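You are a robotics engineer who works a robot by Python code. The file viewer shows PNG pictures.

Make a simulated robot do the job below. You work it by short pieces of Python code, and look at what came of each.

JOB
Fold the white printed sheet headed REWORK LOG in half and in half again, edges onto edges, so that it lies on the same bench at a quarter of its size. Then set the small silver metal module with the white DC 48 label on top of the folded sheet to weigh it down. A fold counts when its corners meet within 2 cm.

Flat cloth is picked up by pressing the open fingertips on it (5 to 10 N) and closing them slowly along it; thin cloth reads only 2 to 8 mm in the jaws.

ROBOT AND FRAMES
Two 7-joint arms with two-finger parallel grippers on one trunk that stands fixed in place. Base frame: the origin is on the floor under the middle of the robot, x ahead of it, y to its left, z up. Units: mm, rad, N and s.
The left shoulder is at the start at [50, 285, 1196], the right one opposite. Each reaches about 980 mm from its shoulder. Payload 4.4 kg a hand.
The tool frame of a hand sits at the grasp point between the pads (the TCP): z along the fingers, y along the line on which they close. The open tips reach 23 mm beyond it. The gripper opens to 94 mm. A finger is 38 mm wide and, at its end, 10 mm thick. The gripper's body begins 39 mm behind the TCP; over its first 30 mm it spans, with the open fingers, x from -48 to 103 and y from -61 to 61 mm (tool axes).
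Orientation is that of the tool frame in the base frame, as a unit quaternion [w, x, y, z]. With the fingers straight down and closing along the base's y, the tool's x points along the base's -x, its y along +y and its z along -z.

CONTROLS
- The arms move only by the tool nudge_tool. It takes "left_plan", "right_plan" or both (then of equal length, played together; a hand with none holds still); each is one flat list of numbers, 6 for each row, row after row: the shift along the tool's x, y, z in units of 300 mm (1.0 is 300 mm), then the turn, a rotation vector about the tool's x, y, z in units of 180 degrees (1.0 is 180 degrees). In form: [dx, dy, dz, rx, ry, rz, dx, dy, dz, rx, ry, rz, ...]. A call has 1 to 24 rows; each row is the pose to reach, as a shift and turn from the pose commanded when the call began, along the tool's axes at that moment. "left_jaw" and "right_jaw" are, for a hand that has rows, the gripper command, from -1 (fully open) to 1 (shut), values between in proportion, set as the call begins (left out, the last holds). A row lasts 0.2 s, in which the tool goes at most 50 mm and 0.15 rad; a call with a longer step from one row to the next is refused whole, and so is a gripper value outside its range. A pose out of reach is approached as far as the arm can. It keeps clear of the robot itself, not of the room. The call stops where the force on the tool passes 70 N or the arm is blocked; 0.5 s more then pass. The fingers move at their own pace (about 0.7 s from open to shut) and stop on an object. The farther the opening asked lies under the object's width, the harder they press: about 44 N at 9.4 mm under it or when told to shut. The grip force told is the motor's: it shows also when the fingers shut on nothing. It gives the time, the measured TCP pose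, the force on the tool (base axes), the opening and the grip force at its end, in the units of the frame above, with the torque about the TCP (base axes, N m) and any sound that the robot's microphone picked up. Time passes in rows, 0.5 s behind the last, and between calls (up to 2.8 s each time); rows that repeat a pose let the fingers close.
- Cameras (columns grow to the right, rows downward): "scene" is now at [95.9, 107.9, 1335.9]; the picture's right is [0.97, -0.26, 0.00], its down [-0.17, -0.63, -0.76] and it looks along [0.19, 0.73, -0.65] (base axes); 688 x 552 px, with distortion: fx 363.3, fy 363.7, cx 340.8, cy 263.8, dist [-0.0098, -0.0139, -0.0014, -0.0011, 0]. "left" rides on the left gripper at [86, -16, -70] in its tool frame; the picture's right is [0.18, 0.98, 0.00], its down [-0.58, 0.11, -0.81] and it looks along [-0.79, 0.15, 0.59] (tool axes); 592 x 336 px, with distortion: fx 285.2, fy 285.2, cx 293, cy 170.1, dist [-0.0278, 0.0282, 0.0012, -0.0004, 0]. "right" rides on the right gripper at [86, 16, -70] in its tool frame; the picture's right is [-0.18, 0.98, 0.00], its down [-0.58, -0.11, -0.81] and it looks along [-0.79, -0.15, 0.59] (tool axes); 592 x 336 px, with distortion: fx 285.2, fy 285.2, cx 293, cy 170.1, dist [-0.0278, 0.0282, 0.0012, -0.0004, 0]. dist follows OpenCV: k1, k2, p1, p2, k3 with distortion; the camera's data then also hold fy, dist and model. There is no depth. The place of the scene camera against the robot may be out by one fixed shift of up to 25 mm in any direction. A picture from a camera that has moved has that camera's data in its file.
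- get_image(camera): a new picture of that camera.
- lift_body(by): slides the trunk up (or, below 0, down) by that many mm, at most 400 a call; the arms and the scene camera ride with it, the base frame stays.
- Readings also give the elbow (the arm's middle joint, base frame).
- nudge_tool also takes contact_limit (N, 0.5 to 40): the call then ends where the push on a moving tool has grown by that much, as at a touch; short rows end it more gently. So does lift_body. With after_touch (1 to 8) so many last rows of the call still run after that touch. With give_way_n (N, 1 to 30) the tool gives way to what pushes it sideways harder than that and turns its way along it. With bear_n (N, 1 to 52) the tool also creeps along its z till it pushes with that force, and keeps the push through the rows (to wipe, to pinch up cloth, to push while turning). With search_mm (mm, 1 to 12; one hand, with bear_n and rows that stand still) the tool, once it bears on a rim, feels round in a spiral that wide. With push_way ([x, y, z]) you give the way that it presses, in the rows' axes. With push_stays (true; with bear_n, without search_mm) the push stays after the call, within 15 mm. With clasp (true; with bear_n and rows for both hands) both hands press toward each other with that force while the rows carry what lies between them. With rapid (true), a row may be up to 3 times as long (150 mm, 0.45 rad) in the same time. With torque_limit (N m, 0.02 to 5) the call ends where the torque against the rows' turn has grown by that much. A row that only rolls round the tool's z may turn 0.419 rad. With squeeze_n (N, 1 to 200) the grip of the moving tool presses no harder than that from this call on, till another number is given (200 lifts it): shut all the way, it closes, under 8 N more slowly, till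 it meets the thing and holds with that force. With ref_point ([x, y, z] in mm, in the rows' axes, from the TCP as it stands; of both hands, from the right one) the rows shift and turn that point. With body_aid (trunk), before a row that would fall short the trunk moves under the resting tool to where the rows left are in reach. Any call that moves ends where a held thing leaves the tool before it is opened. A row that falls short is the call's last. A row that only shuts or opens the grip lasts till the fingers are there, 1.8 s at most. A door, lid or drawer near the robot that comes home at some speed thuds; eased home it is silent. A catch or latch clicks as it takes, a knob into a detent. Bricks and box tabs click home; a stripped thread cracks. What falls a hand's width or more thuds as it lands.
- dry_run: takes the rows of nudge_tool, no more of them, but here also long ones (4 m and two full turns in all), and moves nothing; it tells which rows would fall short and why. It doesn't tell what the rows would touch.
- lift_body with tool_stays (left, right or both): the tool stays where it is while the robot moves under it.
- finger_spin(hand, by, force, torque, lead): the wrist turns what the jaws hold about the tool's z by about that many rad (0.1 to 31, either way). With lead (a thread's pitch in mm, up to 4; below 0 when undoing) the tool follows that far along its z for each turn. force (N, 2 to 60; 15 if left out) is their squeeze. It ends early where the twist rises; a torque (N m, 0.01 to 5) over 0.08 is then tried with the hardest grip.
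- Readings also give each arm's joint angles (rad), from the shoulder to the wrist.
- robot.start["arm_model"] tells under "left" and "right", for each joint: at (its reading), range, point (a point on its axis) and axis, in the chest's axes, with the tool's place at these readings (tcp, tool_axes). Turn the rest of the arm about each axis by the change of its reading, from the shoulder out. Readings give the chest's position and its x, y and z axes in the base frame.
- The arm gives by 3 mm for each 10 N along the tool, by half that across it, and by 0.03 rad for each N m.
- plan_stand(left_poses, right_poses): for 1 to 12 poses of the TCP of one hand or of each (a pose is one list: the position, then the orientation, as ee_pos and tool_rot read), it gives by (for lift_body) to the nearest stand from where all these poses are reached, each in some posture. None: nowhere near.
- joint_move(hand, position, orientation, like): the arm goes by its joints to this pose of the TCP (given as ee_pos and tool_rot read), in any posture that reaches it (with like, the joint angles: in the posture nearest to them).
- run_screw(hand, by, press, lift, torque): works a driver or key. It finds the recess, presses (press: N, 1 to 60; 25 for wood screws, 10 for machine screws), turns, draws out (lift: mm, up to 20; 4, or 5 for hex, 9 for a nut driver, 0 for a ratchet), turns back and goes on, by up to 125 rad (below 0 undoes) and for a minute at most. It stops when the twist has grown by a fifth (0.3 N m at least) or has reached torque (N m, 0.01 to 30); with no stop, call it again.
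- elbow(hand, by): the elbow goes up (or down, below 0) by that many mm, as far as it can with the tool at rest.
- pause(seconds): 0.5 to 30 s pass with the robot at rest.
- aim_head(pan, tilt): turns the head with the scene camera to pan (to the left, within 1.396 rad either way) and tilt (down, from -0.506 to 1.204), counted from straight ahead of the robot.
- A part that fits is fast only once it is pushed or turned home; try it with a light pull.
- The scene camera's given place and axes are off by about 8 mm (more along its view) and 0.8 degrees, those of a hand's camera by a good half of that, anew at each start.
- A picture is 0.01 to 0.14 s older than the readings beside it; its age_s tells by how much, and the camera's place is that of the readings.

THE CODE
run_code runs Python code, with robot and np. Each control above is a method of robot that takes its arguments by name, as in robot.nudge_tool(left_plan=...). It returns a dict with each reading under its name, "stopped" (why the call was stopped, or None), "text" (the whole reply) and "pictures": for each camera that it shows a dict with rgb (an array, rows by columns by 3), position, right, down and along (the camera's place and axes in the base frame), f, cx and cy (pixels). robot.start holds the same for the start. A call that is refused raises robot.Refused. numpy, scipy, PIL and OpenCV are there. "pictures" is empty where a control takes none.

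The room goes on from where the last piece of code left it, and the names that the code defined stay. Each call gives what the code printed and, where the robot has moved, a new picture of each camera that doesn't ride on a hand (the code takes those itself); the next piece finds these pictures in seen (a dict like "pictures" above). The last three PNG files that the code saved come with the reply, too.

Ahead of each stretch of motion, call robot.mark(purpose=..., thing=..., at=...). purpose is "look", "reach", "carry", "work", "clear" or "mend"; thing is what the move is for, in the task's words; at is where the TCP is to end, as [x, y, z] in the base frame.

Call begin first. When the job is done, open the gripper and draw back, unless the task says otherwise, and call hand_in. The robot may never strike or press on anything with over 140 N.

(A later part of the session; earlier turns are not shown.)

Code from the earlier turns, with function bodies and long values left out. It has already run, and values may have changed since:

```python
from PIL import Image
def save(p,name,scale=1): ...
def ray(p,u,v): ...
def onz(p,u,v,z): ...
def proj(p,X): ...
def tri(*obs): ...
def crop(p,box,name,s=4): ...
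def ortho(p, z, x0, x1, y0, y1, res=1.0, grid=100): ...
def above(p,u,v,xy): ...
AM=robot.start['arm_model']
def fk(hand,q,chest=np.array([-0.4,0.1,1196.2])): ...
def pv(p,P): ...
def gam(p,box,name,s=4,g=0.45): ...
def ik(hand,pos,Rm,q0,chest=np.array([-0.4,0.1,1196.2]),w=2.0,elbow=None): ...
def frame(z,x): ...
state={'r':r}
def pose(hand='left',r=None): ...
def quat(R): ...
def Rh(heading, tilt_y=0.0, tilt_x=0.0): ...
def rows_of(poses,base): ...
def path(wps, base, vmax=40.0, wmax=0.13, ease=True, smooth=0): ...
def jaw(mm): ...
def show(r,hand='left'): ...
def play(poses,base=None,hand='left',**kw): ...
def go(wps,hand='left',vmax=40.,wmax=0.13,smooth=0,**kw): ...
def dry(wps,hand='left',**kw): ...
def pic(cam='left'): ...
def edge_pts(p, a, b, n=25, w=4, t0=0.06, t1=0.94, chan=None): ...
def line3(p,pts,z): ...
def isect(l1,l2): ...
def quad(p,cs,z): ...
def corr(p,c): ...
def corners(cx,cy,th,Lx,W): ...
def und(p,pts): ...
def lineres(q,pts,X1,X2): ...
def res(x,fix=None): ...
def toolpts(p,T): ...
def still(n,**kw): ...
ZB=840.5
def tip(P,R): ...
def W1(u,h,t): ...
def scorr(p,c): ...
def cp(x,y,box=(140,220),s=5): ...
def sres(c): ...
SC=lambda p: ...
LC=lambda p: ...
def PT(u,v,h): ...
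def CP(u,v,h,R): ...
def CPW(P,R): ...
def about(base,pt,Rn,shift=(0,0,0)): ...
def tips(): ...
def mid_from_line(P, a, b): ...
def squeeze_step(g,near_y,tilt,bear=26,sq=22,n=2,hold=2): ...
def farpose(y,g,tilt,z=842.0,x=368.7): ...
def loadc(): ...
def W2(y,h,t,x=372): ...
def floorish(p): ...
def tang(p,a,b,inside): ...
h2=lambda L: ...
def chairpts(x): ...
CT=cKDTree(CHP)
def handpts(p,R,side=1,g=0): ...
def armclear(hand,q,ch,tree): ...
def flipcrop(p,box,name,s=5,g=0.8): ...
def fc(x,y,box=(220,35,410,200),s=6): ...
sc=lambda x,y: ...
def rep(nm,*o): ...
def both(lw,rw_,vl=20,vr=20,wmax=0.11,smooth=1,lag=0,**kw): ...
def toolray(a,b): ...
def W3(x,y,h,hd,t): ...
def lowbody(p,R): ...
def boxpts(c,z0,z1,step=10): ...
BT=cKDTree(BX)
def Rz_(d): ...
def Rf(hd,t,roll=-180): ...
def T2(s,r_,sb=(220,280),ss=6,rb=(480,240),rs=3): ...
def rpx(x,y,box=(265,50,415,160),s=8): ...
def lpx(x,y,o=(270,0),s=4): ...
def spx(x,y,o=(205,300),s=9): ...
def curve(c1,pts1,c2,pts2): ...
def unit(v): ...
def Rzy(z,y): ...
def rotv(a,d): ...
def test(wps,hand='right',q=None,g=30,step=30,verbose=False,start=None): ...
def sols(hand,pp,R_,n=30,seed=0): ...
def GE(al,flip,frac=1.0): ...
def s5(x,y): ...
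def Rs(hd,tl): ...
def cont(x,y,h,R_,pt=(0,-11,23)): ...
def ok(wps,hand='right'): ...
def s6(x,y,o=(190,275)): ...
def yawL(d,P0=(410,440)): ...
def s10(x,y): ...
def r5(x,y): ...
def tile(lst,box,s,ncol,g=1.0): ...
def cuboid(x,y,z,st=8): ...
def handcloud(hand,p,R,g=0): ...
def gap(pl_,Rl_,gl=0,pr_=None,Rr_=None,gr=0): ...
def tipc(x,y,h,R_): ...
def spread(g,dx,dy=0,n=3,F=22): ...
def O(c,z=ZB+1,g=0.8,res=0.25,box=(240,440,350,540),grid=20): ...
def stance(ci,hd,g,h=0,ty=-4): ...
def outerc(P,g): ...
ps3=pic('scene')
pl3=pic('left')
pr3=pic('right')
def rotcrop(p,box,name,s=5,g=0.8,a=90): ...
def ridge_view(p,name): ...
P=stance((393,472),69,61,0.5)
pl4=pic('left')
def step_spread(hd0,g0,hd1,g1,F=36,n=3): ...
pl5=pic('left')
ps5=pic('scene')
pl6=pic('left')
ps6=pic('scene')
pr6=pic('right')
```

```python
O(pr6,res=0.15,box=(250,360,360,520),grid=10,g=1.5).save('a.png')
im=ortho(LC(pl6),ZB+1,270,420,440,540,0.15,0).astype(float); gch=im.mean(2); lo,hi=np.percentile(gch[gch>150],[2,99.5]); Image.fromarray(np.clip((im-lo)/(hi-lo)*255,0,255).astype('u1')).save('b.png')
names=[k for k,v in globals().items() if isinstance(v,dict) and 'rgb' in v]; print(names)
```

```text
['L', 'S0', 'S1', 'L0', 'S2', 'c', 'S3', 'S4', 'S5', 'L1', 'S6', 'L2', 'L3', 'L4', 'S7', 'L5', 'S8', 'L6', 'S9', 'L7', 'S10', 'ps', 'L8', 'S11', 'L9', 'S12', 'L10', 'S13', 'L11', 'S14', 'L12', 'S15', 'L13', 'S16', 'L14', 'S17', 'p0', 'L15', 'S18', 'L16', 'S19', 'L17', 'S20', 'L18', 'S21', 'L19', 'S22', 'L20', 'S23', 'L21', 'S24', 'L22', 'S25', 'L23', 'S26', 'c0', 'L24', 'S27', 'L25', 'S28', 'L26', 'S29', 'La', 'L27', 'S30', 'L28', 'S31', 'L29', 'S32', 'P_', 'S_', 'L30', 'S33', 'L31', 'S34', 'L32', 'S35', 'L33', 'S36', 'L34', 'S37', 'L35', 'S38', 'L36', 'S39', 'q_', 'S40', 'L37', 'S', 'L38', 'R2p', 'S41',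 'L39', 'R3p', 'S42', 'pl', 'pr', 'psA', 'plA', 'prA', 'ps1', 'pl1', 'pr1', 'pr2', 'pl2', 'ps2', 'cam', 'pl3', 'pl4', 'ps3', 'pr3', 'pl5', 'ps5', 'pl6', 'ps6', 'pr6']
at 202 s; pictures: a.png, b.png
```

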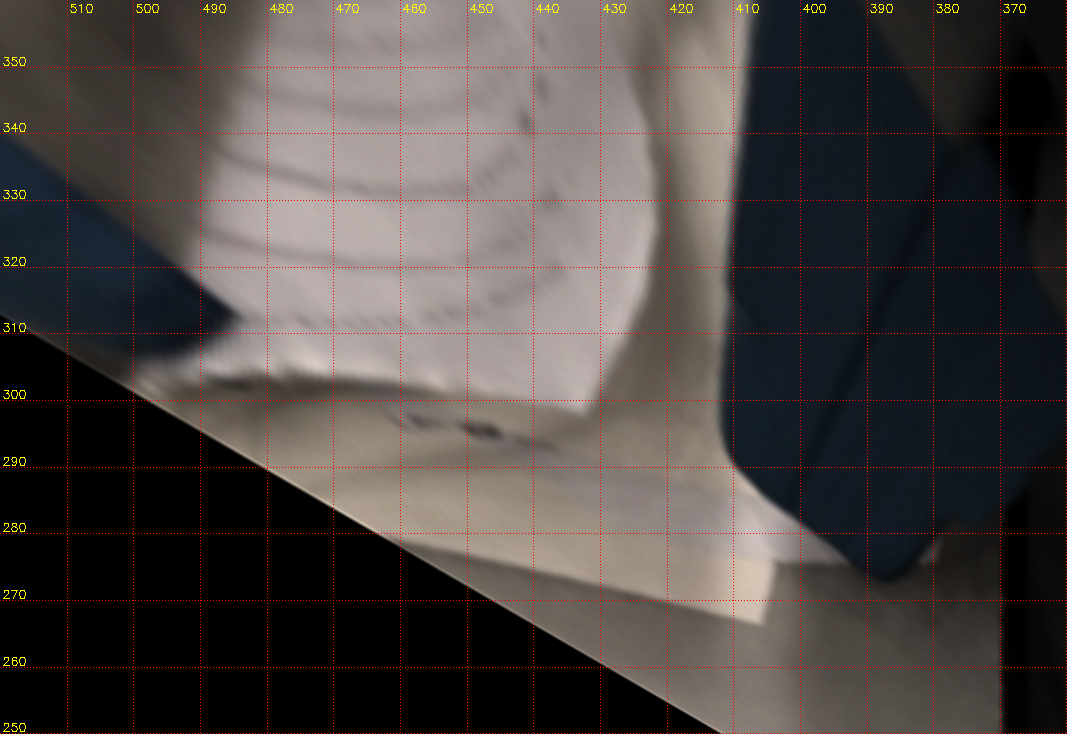

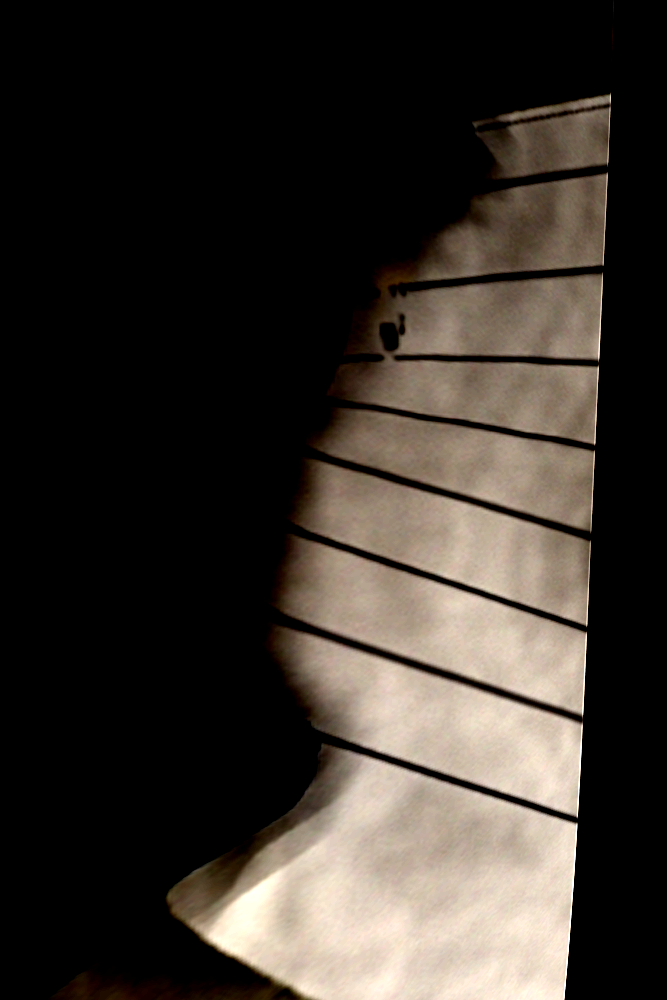

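```python
tile(['S28','S29','S30','S31','S32','S33','S34','S35','S36','S37','S38','S39'],(190,290,350,430),2.4,4).save('a.png')
tile(['S40','S41','S42','psA','ps1','ps2'],(190,290,350,430),3.2,3).save('b.png')
tile(['L33','L34','L35','L36','L37','L38','L39','plA','pl1'],(60,0,560,260),1.1,3).save('c.png')
```

```text
at 202 s; pictures: a.png, b.png, c.png
```

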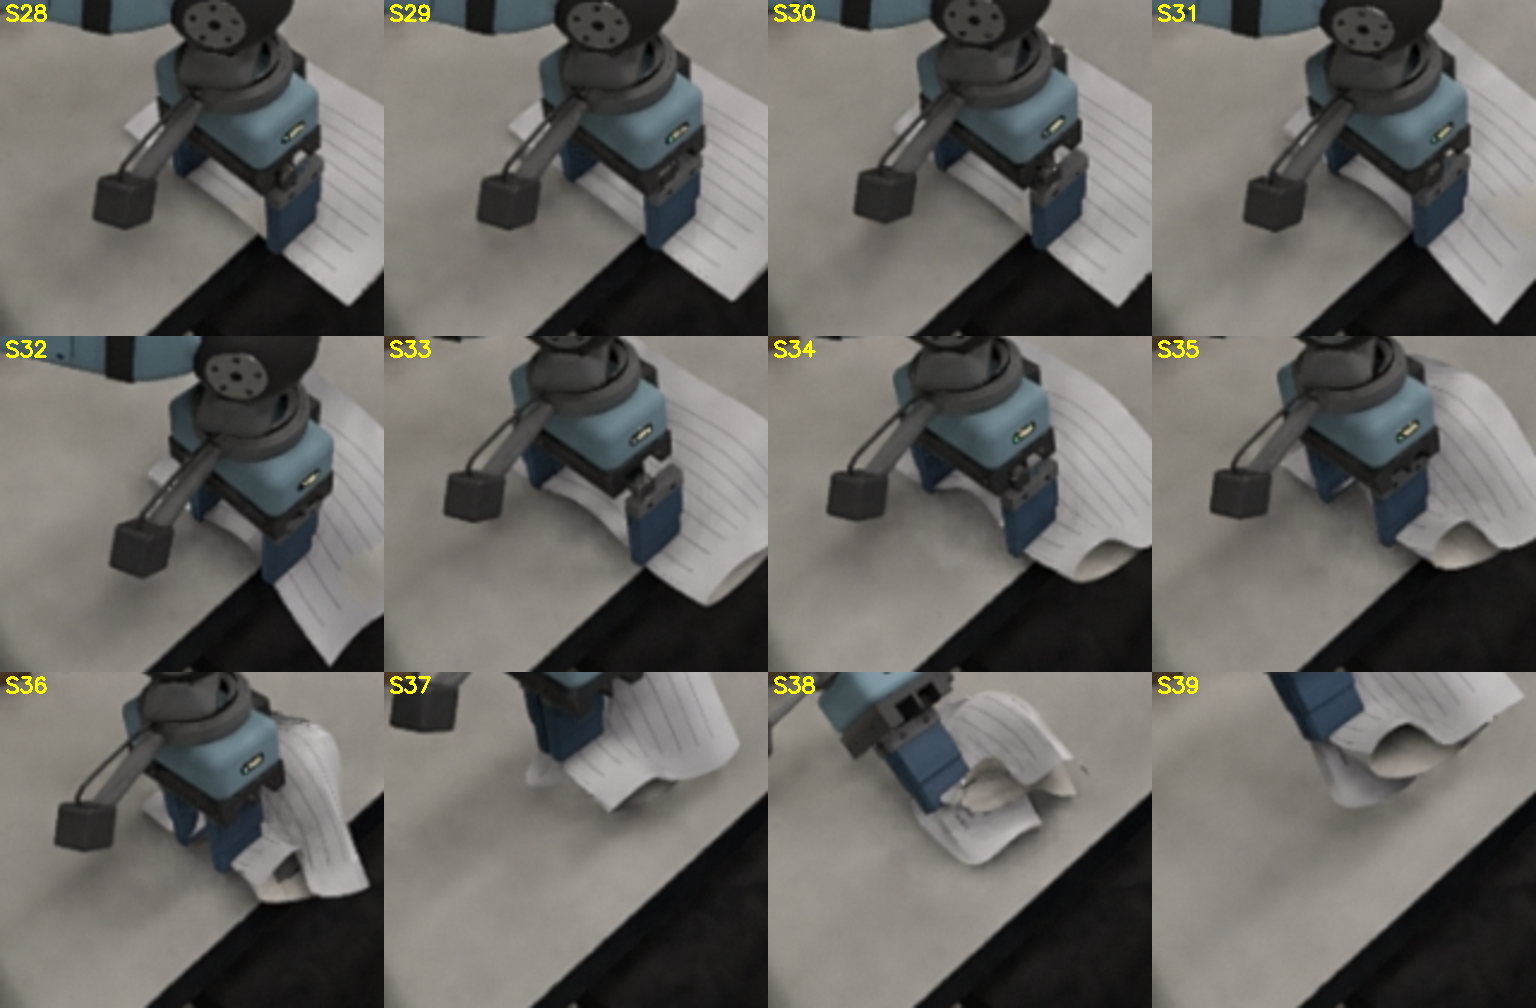

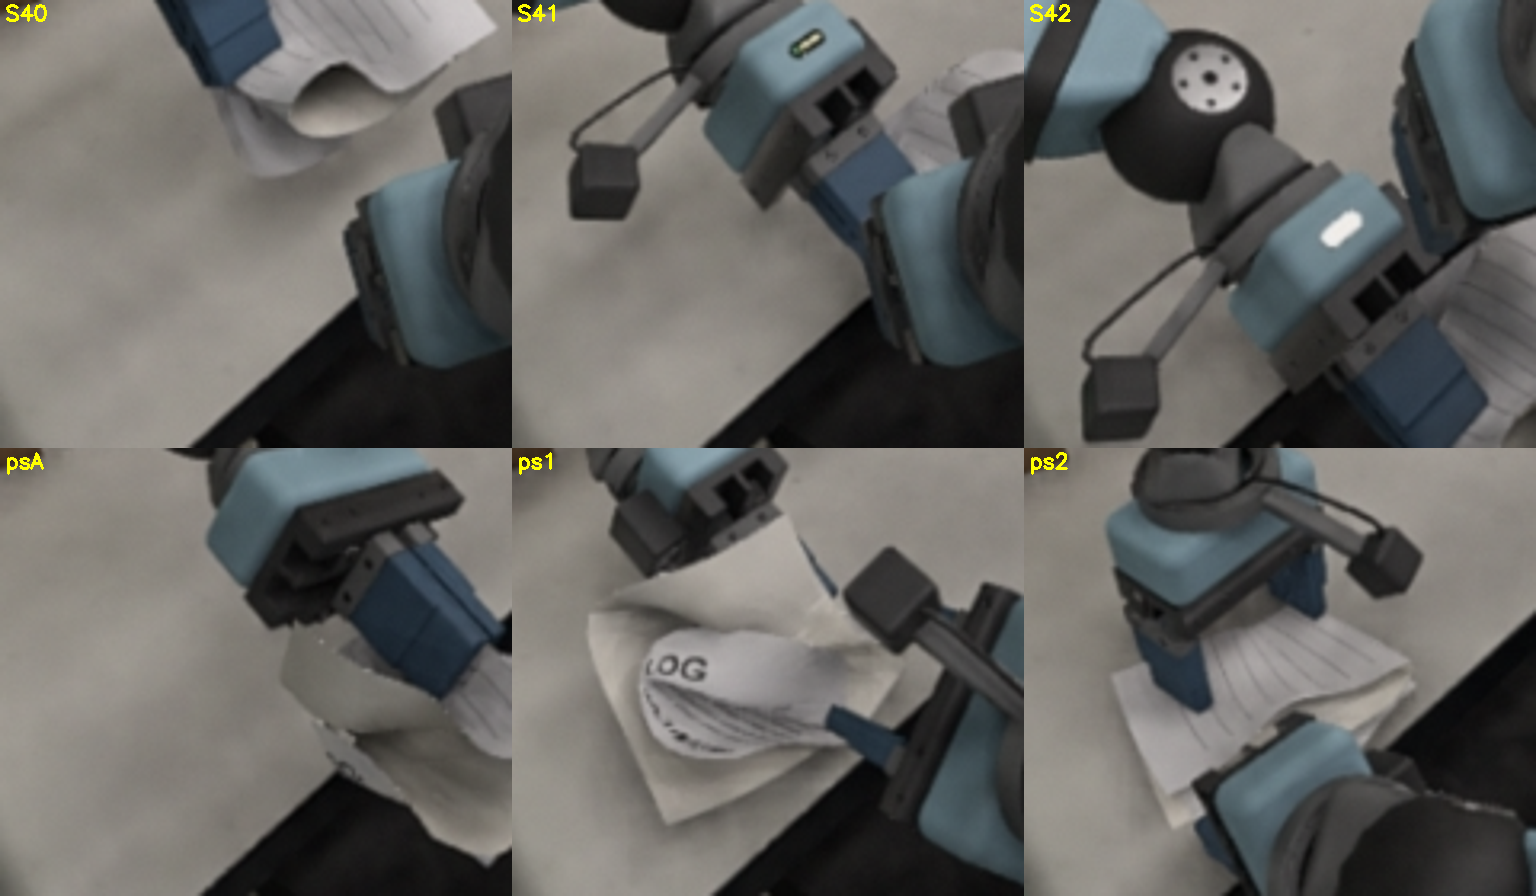

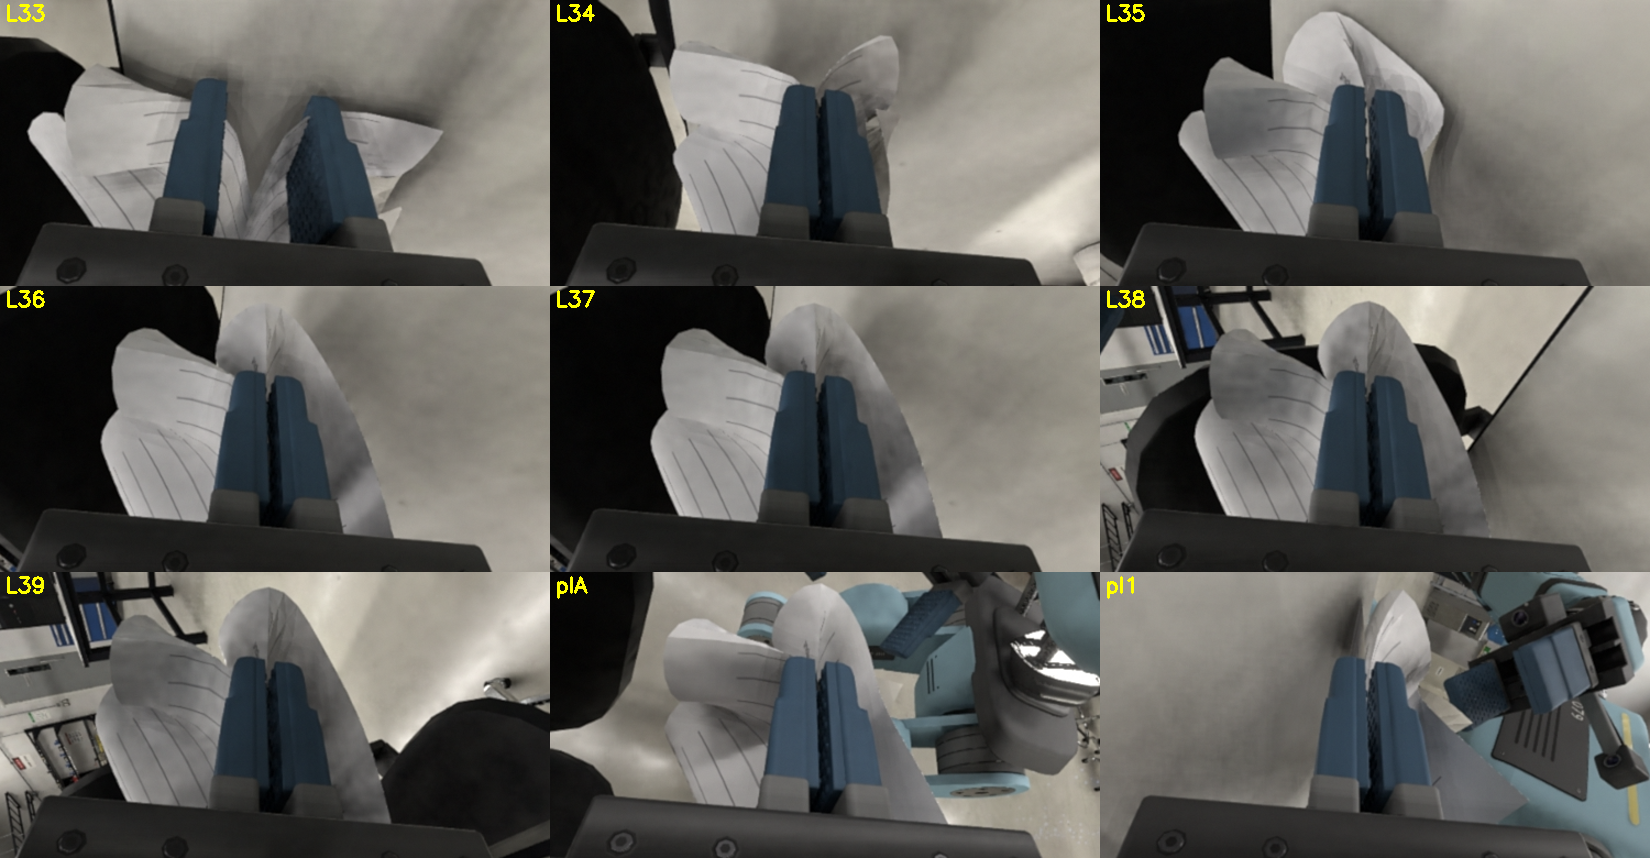

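```python
p,R=pose('left')
r=play([(p+[0,0,-3.5],R)]*2)
p,R=pose('left'); a=stance((393,472),77,84); b=stance((393,472),78,94); d=b[0]-a[0]; d[2]=0
r=play([(p+d,rotv([0,0,1],1)@R)]*3,left_jaw=-1.0); print(r['right_ee_pos'],r['right_force'])
pl7=pic('left'); ps7=pic('scene'); pr7=pic('right'); ridge_view(pl7,'b.png'); O(SC(ps7)).save('c.png')
```

```text
t 202.5 stopped None pos [356.3, 497.3, 863.9] F [10.5, 8.6, 56.6] T [-0.59, 0.57, -0.36] open 81.1 grip 0.1 elbow [57.0, 707.8, 1182.6] q [0.648, 1.618, -1.126, 2.225, 1.248, -1.194, 2.023] chest z 1177.4
  > left joints allow a turn about the tool's z of: [5.061, -0.873]
t 203.2 stopped None pos [352.0, 496.1, 864.6] F [15.6, 6.2, 55.9] T [-0.57, 0.8, -0.03] open 90.7 grip 0.0 elbow [52.4, 707.3, 1185.0] q [0.644, 1.625, -1.127, 2.232, 1.246, -1.189, 2.051] chest z 1177.2
  > left joints allow a turn about the tool's z of: [5.061, -0.873]
[287.0, 374.9, 862.4] [-3.7, -3.6, 14.5]
at 203 s; pictures: scene, b.png, c.png
```

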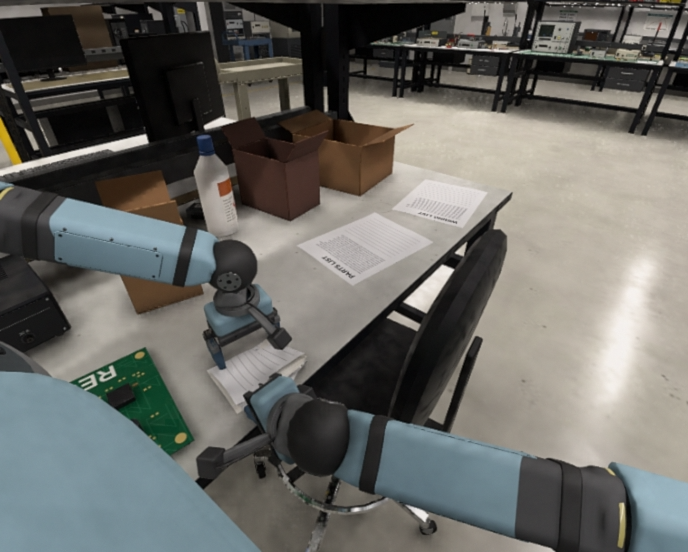

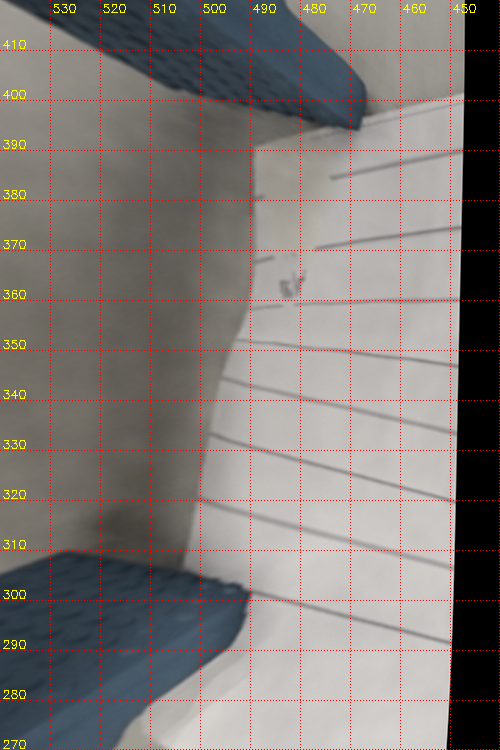

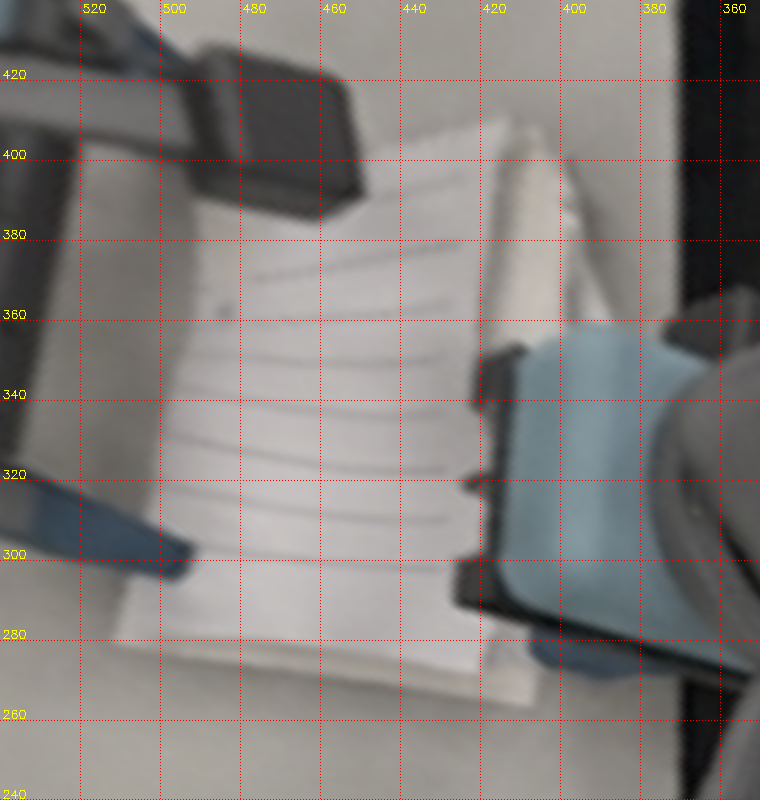

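```python
pl_,Rl_=pose('left'); pr_,Rr_=pose('right')
wr=[(pr_+[0,-4,10],Rr_),(pr_+[2,-30,13],Rr_)]
robot.mark(purpose='mend',thing='REWORK LOG sheet',at=[float(v) for v in wr[-1][0]])
if ok(wr):
    r=both([(pl_+[0,0,14],Rl_)],wr,vl=8,vr=12)
ps8=pic('scene'); pl8=pic('left'); pr8=pic('right')
gam(ps8,(190,275,350,435),'s.png',6,1.2); rotcrop(pr8,(200,0,450,230),'c.png',4,1.2); O(SC(ps8)).save('a.png')
```

```text
every row is in reach
t 205.1 stopped None pos [349.4, 497.3, 865.0] F [3.7, -0.5, 24.3] T [-0.37, 0.28, 0.13] open 92.3 grip 0.0 elbow [52.4, 705.4, 1186.5] q [0.642, 1.634, -1.127, 2.248, 1.243, -1.19, 2.065] chest z 1176.7
  > left joints allow a turn about the tool's z of: [5.061, -0.873]
  > right joints allow a turn about the tool's z of: [1.222, -2.793]
R [292.8, 348.8, 867.2] [0.0, -0.7, 0.5] 0.0
at 205 s; pictures: scene, s.png, c.png, a.png
```

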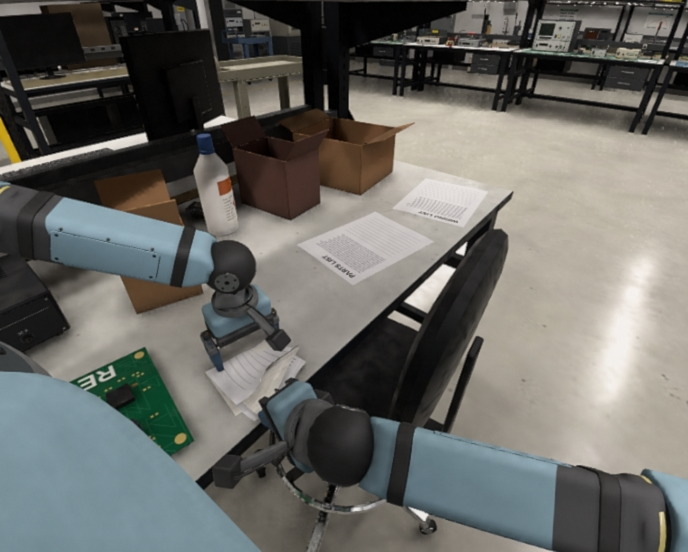

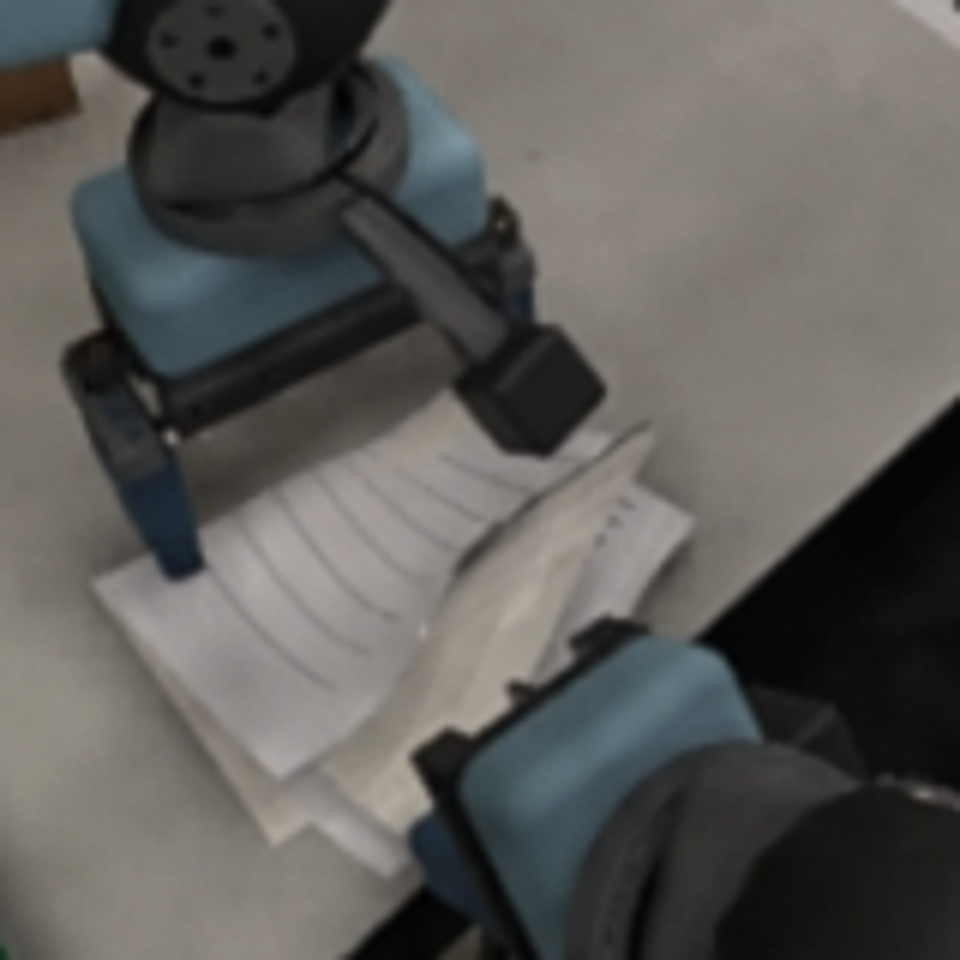

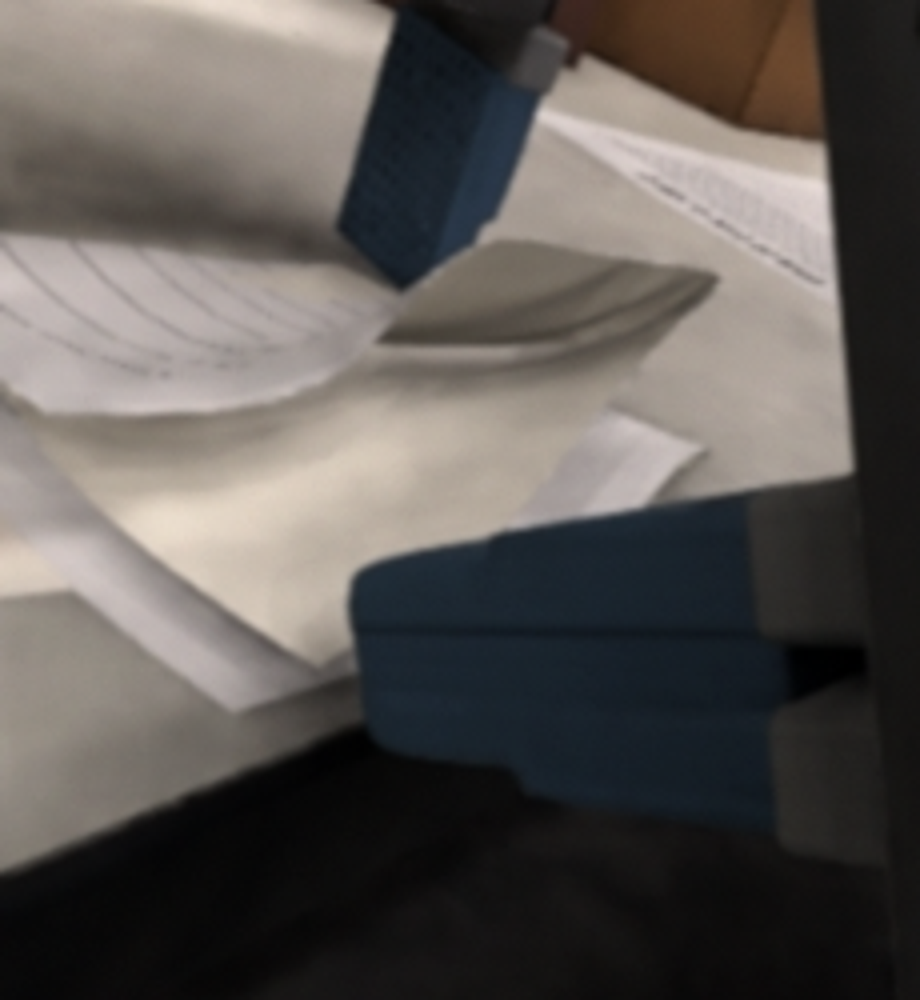

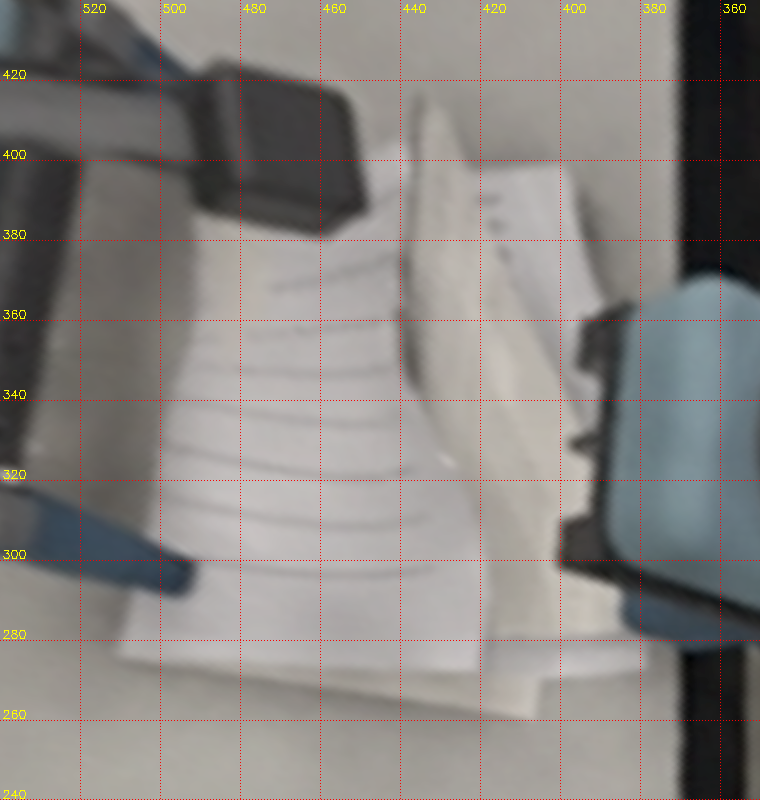

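```python
def rr(X,Y,u1=450,v0=0,s=4): return (u1-Y/s-.5,v0+X/s-.5)
S8=SC(ps8)
for nm,a,b in [('top hinge end',(652,425),(718,280)),('bot hinge end',(695,520),(705,452)),("B' corner",(388,878),(235,712)),('B corner',(400,835),(318,668))]:
    print(nm,tri((S8,*s6(*a)),(pr8,*rr(*b))))
print(curve(S8,[s6(*a) for a in [(652,425),(620,500),(585,560),(550,640),(535,680)]],pr8,[rr(*b) for b in [(718,280),(660,345),(610,410),(560,470),(510,530),(400,615),(318,668)]]))
print(pose('right')[0],pose('left')[0])
```

```text
top hinge end (array([395.23, 405.91, 876.73]), [array([1.3, 0.8]), array([ 2.7, -2.3])])
bot hinge end (array([395.93, 393.7 , 846.47]), [array([0.9, 0.7]), array([ 1.9, -1.4])])
B' corner (array([273.32, 376.78, 841.67]), [array([0.9, 0.5]), array([ 2.5, -2.9])])
B corner (array([281.33, 377.58, 846.63]), [array([2.4, 1.6]), array([ 7.1, -7. ])])
   [574. 618. 573.] 3.0 6.0
   [495. 550. 647.] 1.7 6.0
   [439. 504. 700.] 1.9 5.97
   [322. 367. 893.] 0.1 0.0
   [318. 370. 879.] 0.0 1.51
[[574.03 617.99 572.85]
 [494.72 550.25 646.64]
 [439.33 504.03 699.65]
 [322.32 367.43 892.57]
 [318.28 370.5  878.64]]
[292.8 348.8 867.2] [349.4 497.3 865. ]
at 205 s; pictures: none, as the robot has not moved
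```

```python
def rv(p,box=(270,420,440,530)): 
    im=ortho(LC(p),ZB+1,*box,0.2,10); return (255*(im/255.)**1.5).astype('u1')
Image.fromarray(np.hstack([rv(pl4),rv(pl6),rv(pl8)])).save('a.png')
def line_x(p,y,x0=285,x1=405):
    im=ortho(LC(p),ZB+1,x0,x1,y-1,y+1,0.2,0).astype(float).mean(2).mean(1); xs=np.arange(x1,x0,-0.2)[:len(im)]
    from scipy.signal import find_peaks; from scipy.ndimage import median_filter
    d=median_filter(im,31)-im; k,_=find_peaks(d,height=6,distance=12); return xs[k].round(1)
for n in ['pl2','pl4','pl5','pl6','pl7','pl8']:
    print(n,line_x(globals()[n],478),line_x(globals()[n],460))
```

```text
pl2 [397.  392.8 380.6 372.2 366.6 357.8 344.6 329.8 321.8] [402.6 398.4 394.8 381.6 370.4 360.8 349.2 334.8 321.  303.8]
pl4 [391.  383.4 375.4 369.8 360.8 347.8 333.6 317.8] [397.4 384.4 373.8 364.4 353.  339.2 325.  309.4]
pl5 [392.  373.2 369.4 362.2 352.6 339.6 325.2 309.4] [402.8 393.8 380.2 368.4 357.8 346.  332.2 318.  302.2]
pl6 [394.8 390.2 377.  366.4 357.8 347.4 334.4 320.4 305. ] [404.6 402.2 393.  378.8 366.  354.6 342.2 328.4 314.6 299.2]
pl7 [396.4 359.4 350.4 340.2 327.4 313.8 298.8] [399.  396.6 387.4 373.  359.8 348.4 336.  322.6 309.2 294.2]
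pl8 [395.  357.4 348.4 338.  325.2 311.8 296.6] [398.  395.4 386.  371.2 357.8 346.4 333.8 320.2 306.8 291.8]
at 205 s; pictures: a.png
```

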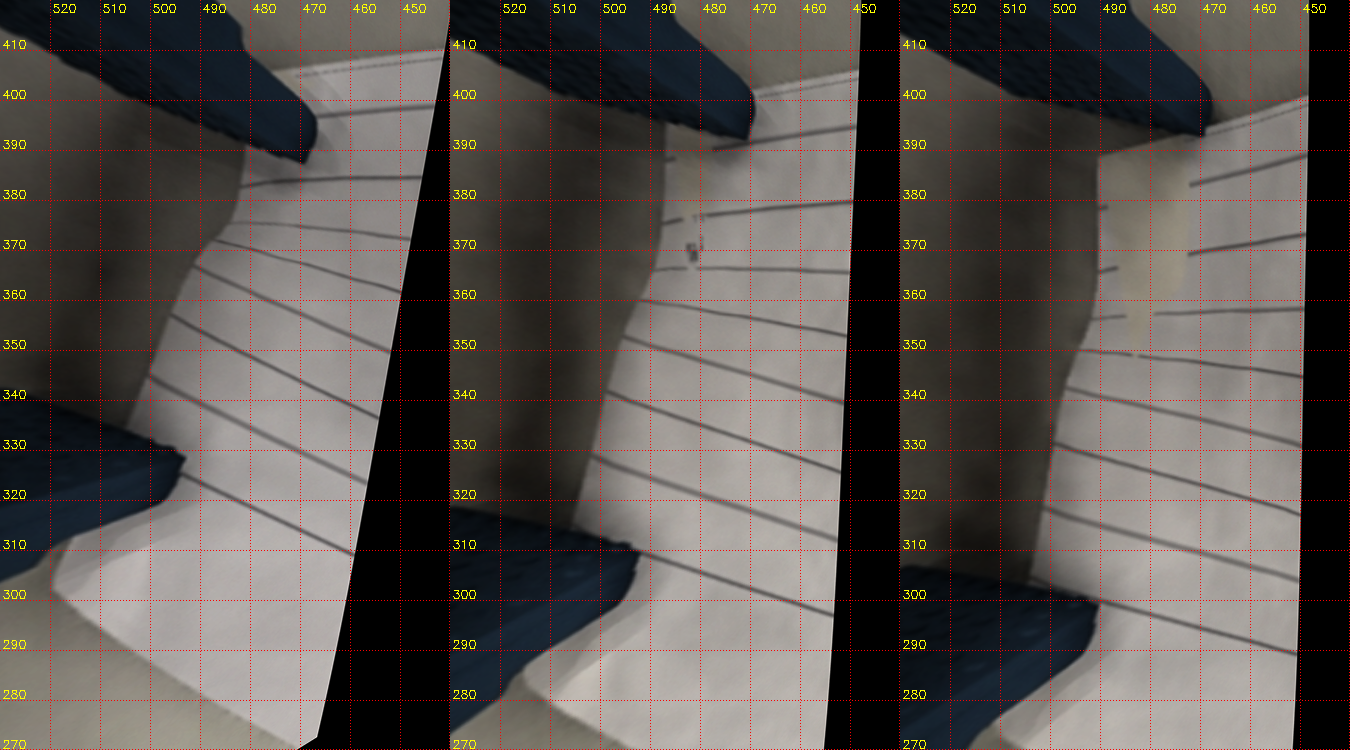

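```python
ch=np.array(state['r']['chest position'],float); print(ch, AM['left']['range'])
Rr=Rs(84,57)
for x in (300,315,330,390):
    print(x,ok([cont(x,392,8,Rr),cont(x,411,0,Rr)]))
for xr in (300,315):
    pr_,Rr_=cont(xr,411,0,Rr)
    for hd,ty in [(90,0),(110,0),(120,0),(135,0),(90,-20),(110,-20),(45,0),(0,0)]:
        R=Rh(hd,tilt_y=ty)
        print(xr,hd,ty,[round(gap(*tipc(x,y,h,R),0,pr_,Rr_)) for x,y,h in [(388,378,22),(388,400,45),(385,430,65),(370,460,75),(350,480,75)]],round(CT.query(handcloud('left',*tipc(388,378,22,R)))[0].min()))
q=np.array(state['r']['left_joint angles'])
for x,y,h in [(345,500,70),(345,560,40),(345,580,0),(345,625,55),(345,640,55)]:
    P=tipc(x,y,h,Rh(90)); q,e=ik('left',P[0],P[1],q,ch); print(x,y,h,q.round(2),round(e,1),armclear('left',q,ch,BT))
```

```text
[  -0.7   -1.6 1176.7] [[-1.15192, 2.96706], [-0.40143, 2.56563], [-2.56563, 2.56563], [0.03491, 2.51327], [-2.86234, 2.86234], [-2.00713, 2.00713], [-3.00197, 3.00197]]
every row is in reach
300 True
every row is in reach
315 True
every row is in reach
330 True
every row is in reach
390 True
300 90 0 [8, 12, 39, 58, 50] 40
300 110 0 [4, 17, 36, 54, 65] 41
300 120 0 [5, 17, 39, 52, 61] 43
300 135 0 [5, 12, 40, 54, 58] 52
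300 90 -20 [3, 11, 19, 38, 27] 15
300 110 -20 [5, 16, 29, 35, 44] 9
300 45 0 [2, 4, 21, 35, 45] 85
300 0 0 [2, 11, 43, 52, 59] 84
315 90 0 [2, 7, 35, 46, 44] 40
315 110 0 [2, 6, 30, 51, 64] 41
315 120 0 [2, 7, 30, 51, 60] 43
315 135 0 [2, 6, 33, 48, 57] 52
315 90 -20 [1, 2, 17, 25, 12] 15
315 110 -20 [2, 6, 16, 33, 43] 9
315 45 0 [1, 2, 21, 34, 44] 85
315 0 0 [1, 10, 32, 49, 59] 84
345 500 70 [ 0.73  1.74 -1.05  2.29  1.46 -1.25  2.18] 0.0 (147, 149)
345 560 40 [ 0.69  1.78 -1.13  2.17  1.47 -1.13  2.02] 0.0 (99, 89)
345 580 0 [ 0.65  1.75 -1.18  2.09  1.43 -1.05  1.98] 0.0 (79, 70)
345 625 55 [ 0.71  1.85 -1.14  2.04  1.58 -1.11  1.81] 0.0 (42, 28)
345 640 55 [ 0.71  1.86 -1.14  2.01  1.6  -1.11  1.77] 0.0 (29, 17)
at 205 s; pictures: scene
```

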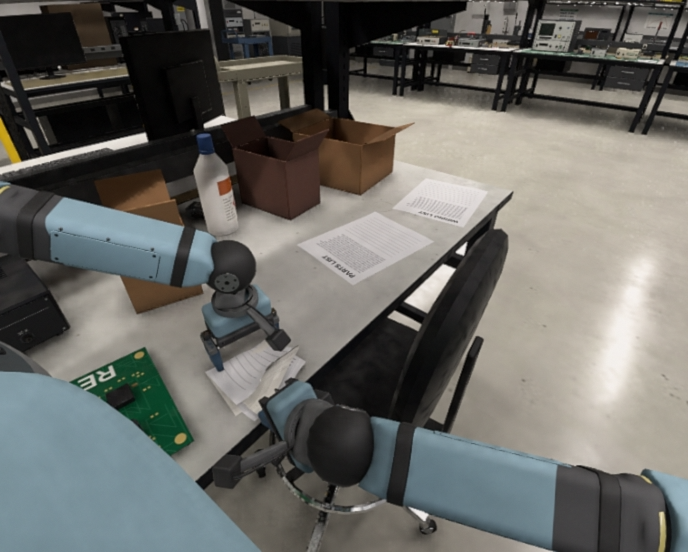

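```python
p,R=pose('left'); w=[(p+[0,2,22],R),(p+[0,14,45],R)]
robot.mark(purpose='mend',thing='REWORK LOG sheet',at=[float(v) for v in w[-1][0]])
if ok(w,'left'): r=go(w,vmax=20,smooth=1)
ps9=pic('scene'); pl9=pic('left'); pr9=pic('right')
gam(ps9,(190,275,350,435),'s.png',6,1.2); rotcrop(pr9,(200,0,450,230),'c.png',4,1.2); save(pl9,'l.png',2)
```

```text
every row is in reach
t 206.4 stopped None pos [344.4, 510.7, 900.3] F [-0.3, 0.3, 0.6] T [-0.02, 0.0, 0.0] open 94.2 grip 0.1 elbow [32.6, 702.6, 1212.1] q [0.67, 1.71, -1.084, 2.276, 1.318, -1.215, 2.012] chest z 1176.9
  > left joints allow a turn about the tool's z of: [4.887, -0.873]
at 207 s; pictures: scene, s.png, c.png, l.png
```

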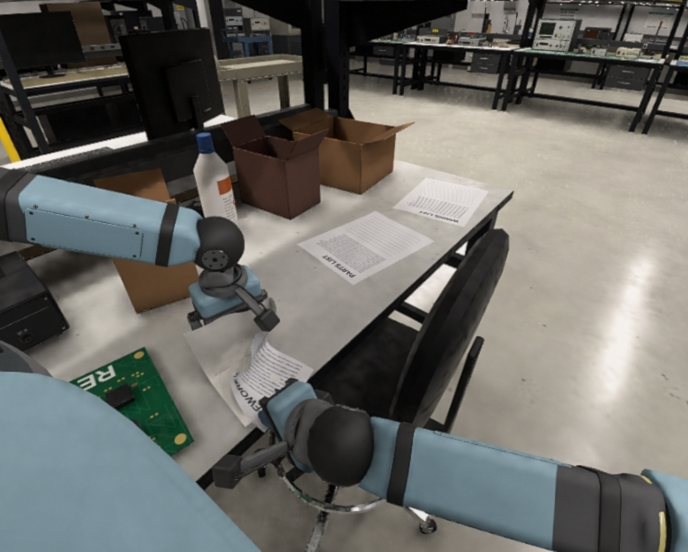

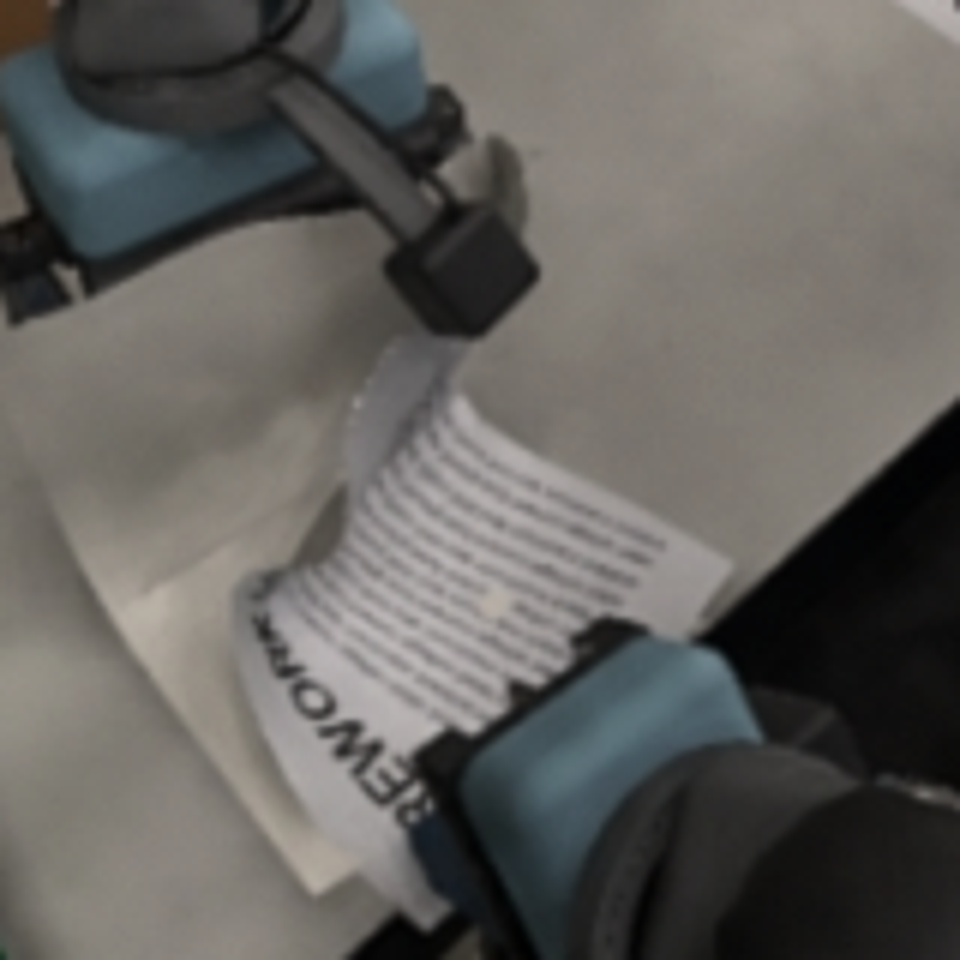

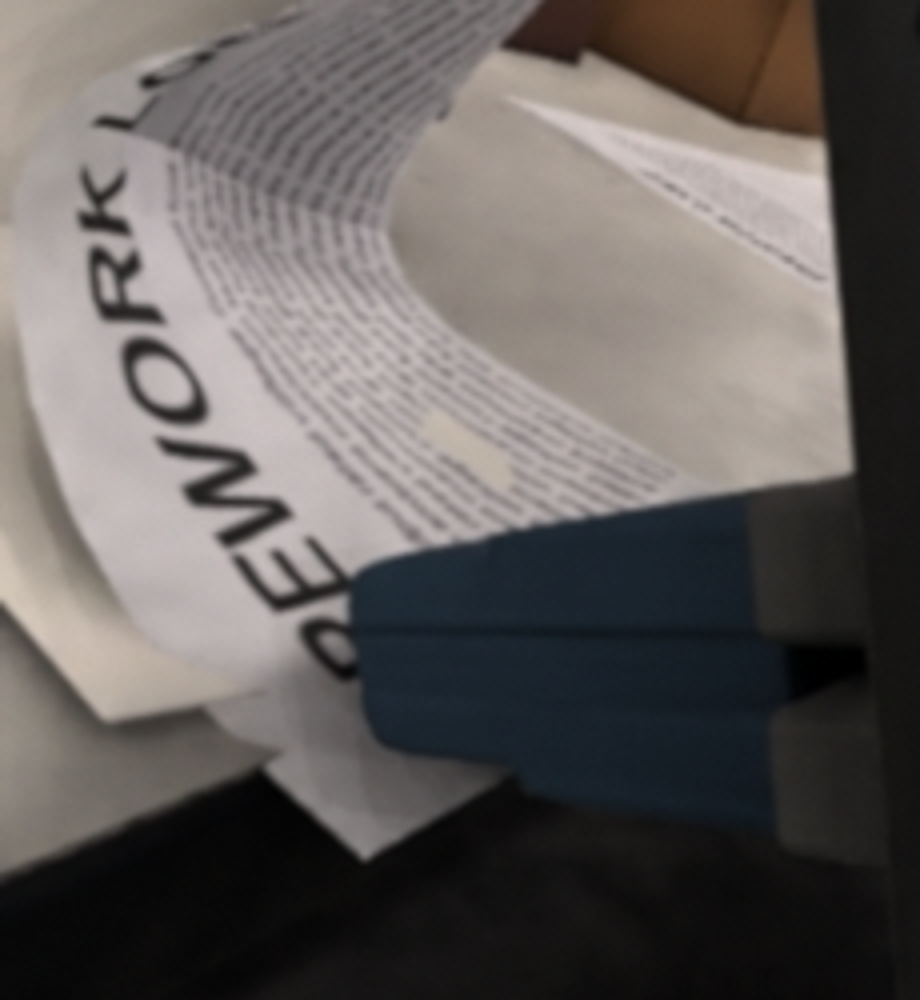

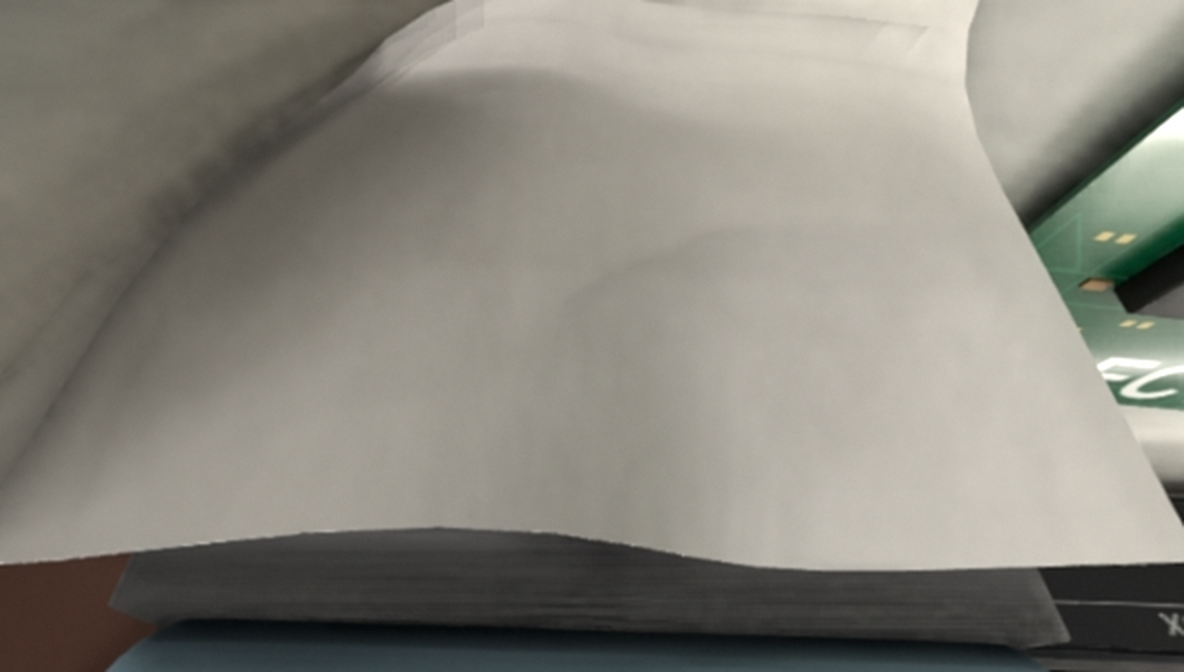

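```python
gam(ps9,(165,270,345,450),'s.png',6,1.0); rotcrop(pr9,(200,0,592,300),'c.png',3,1.0); O(SC(ps9),box=(230,450,340,560),g=1.3).save('a.png')
```

```text
at 207 s; pictures: s.png, c.png, a.png
```

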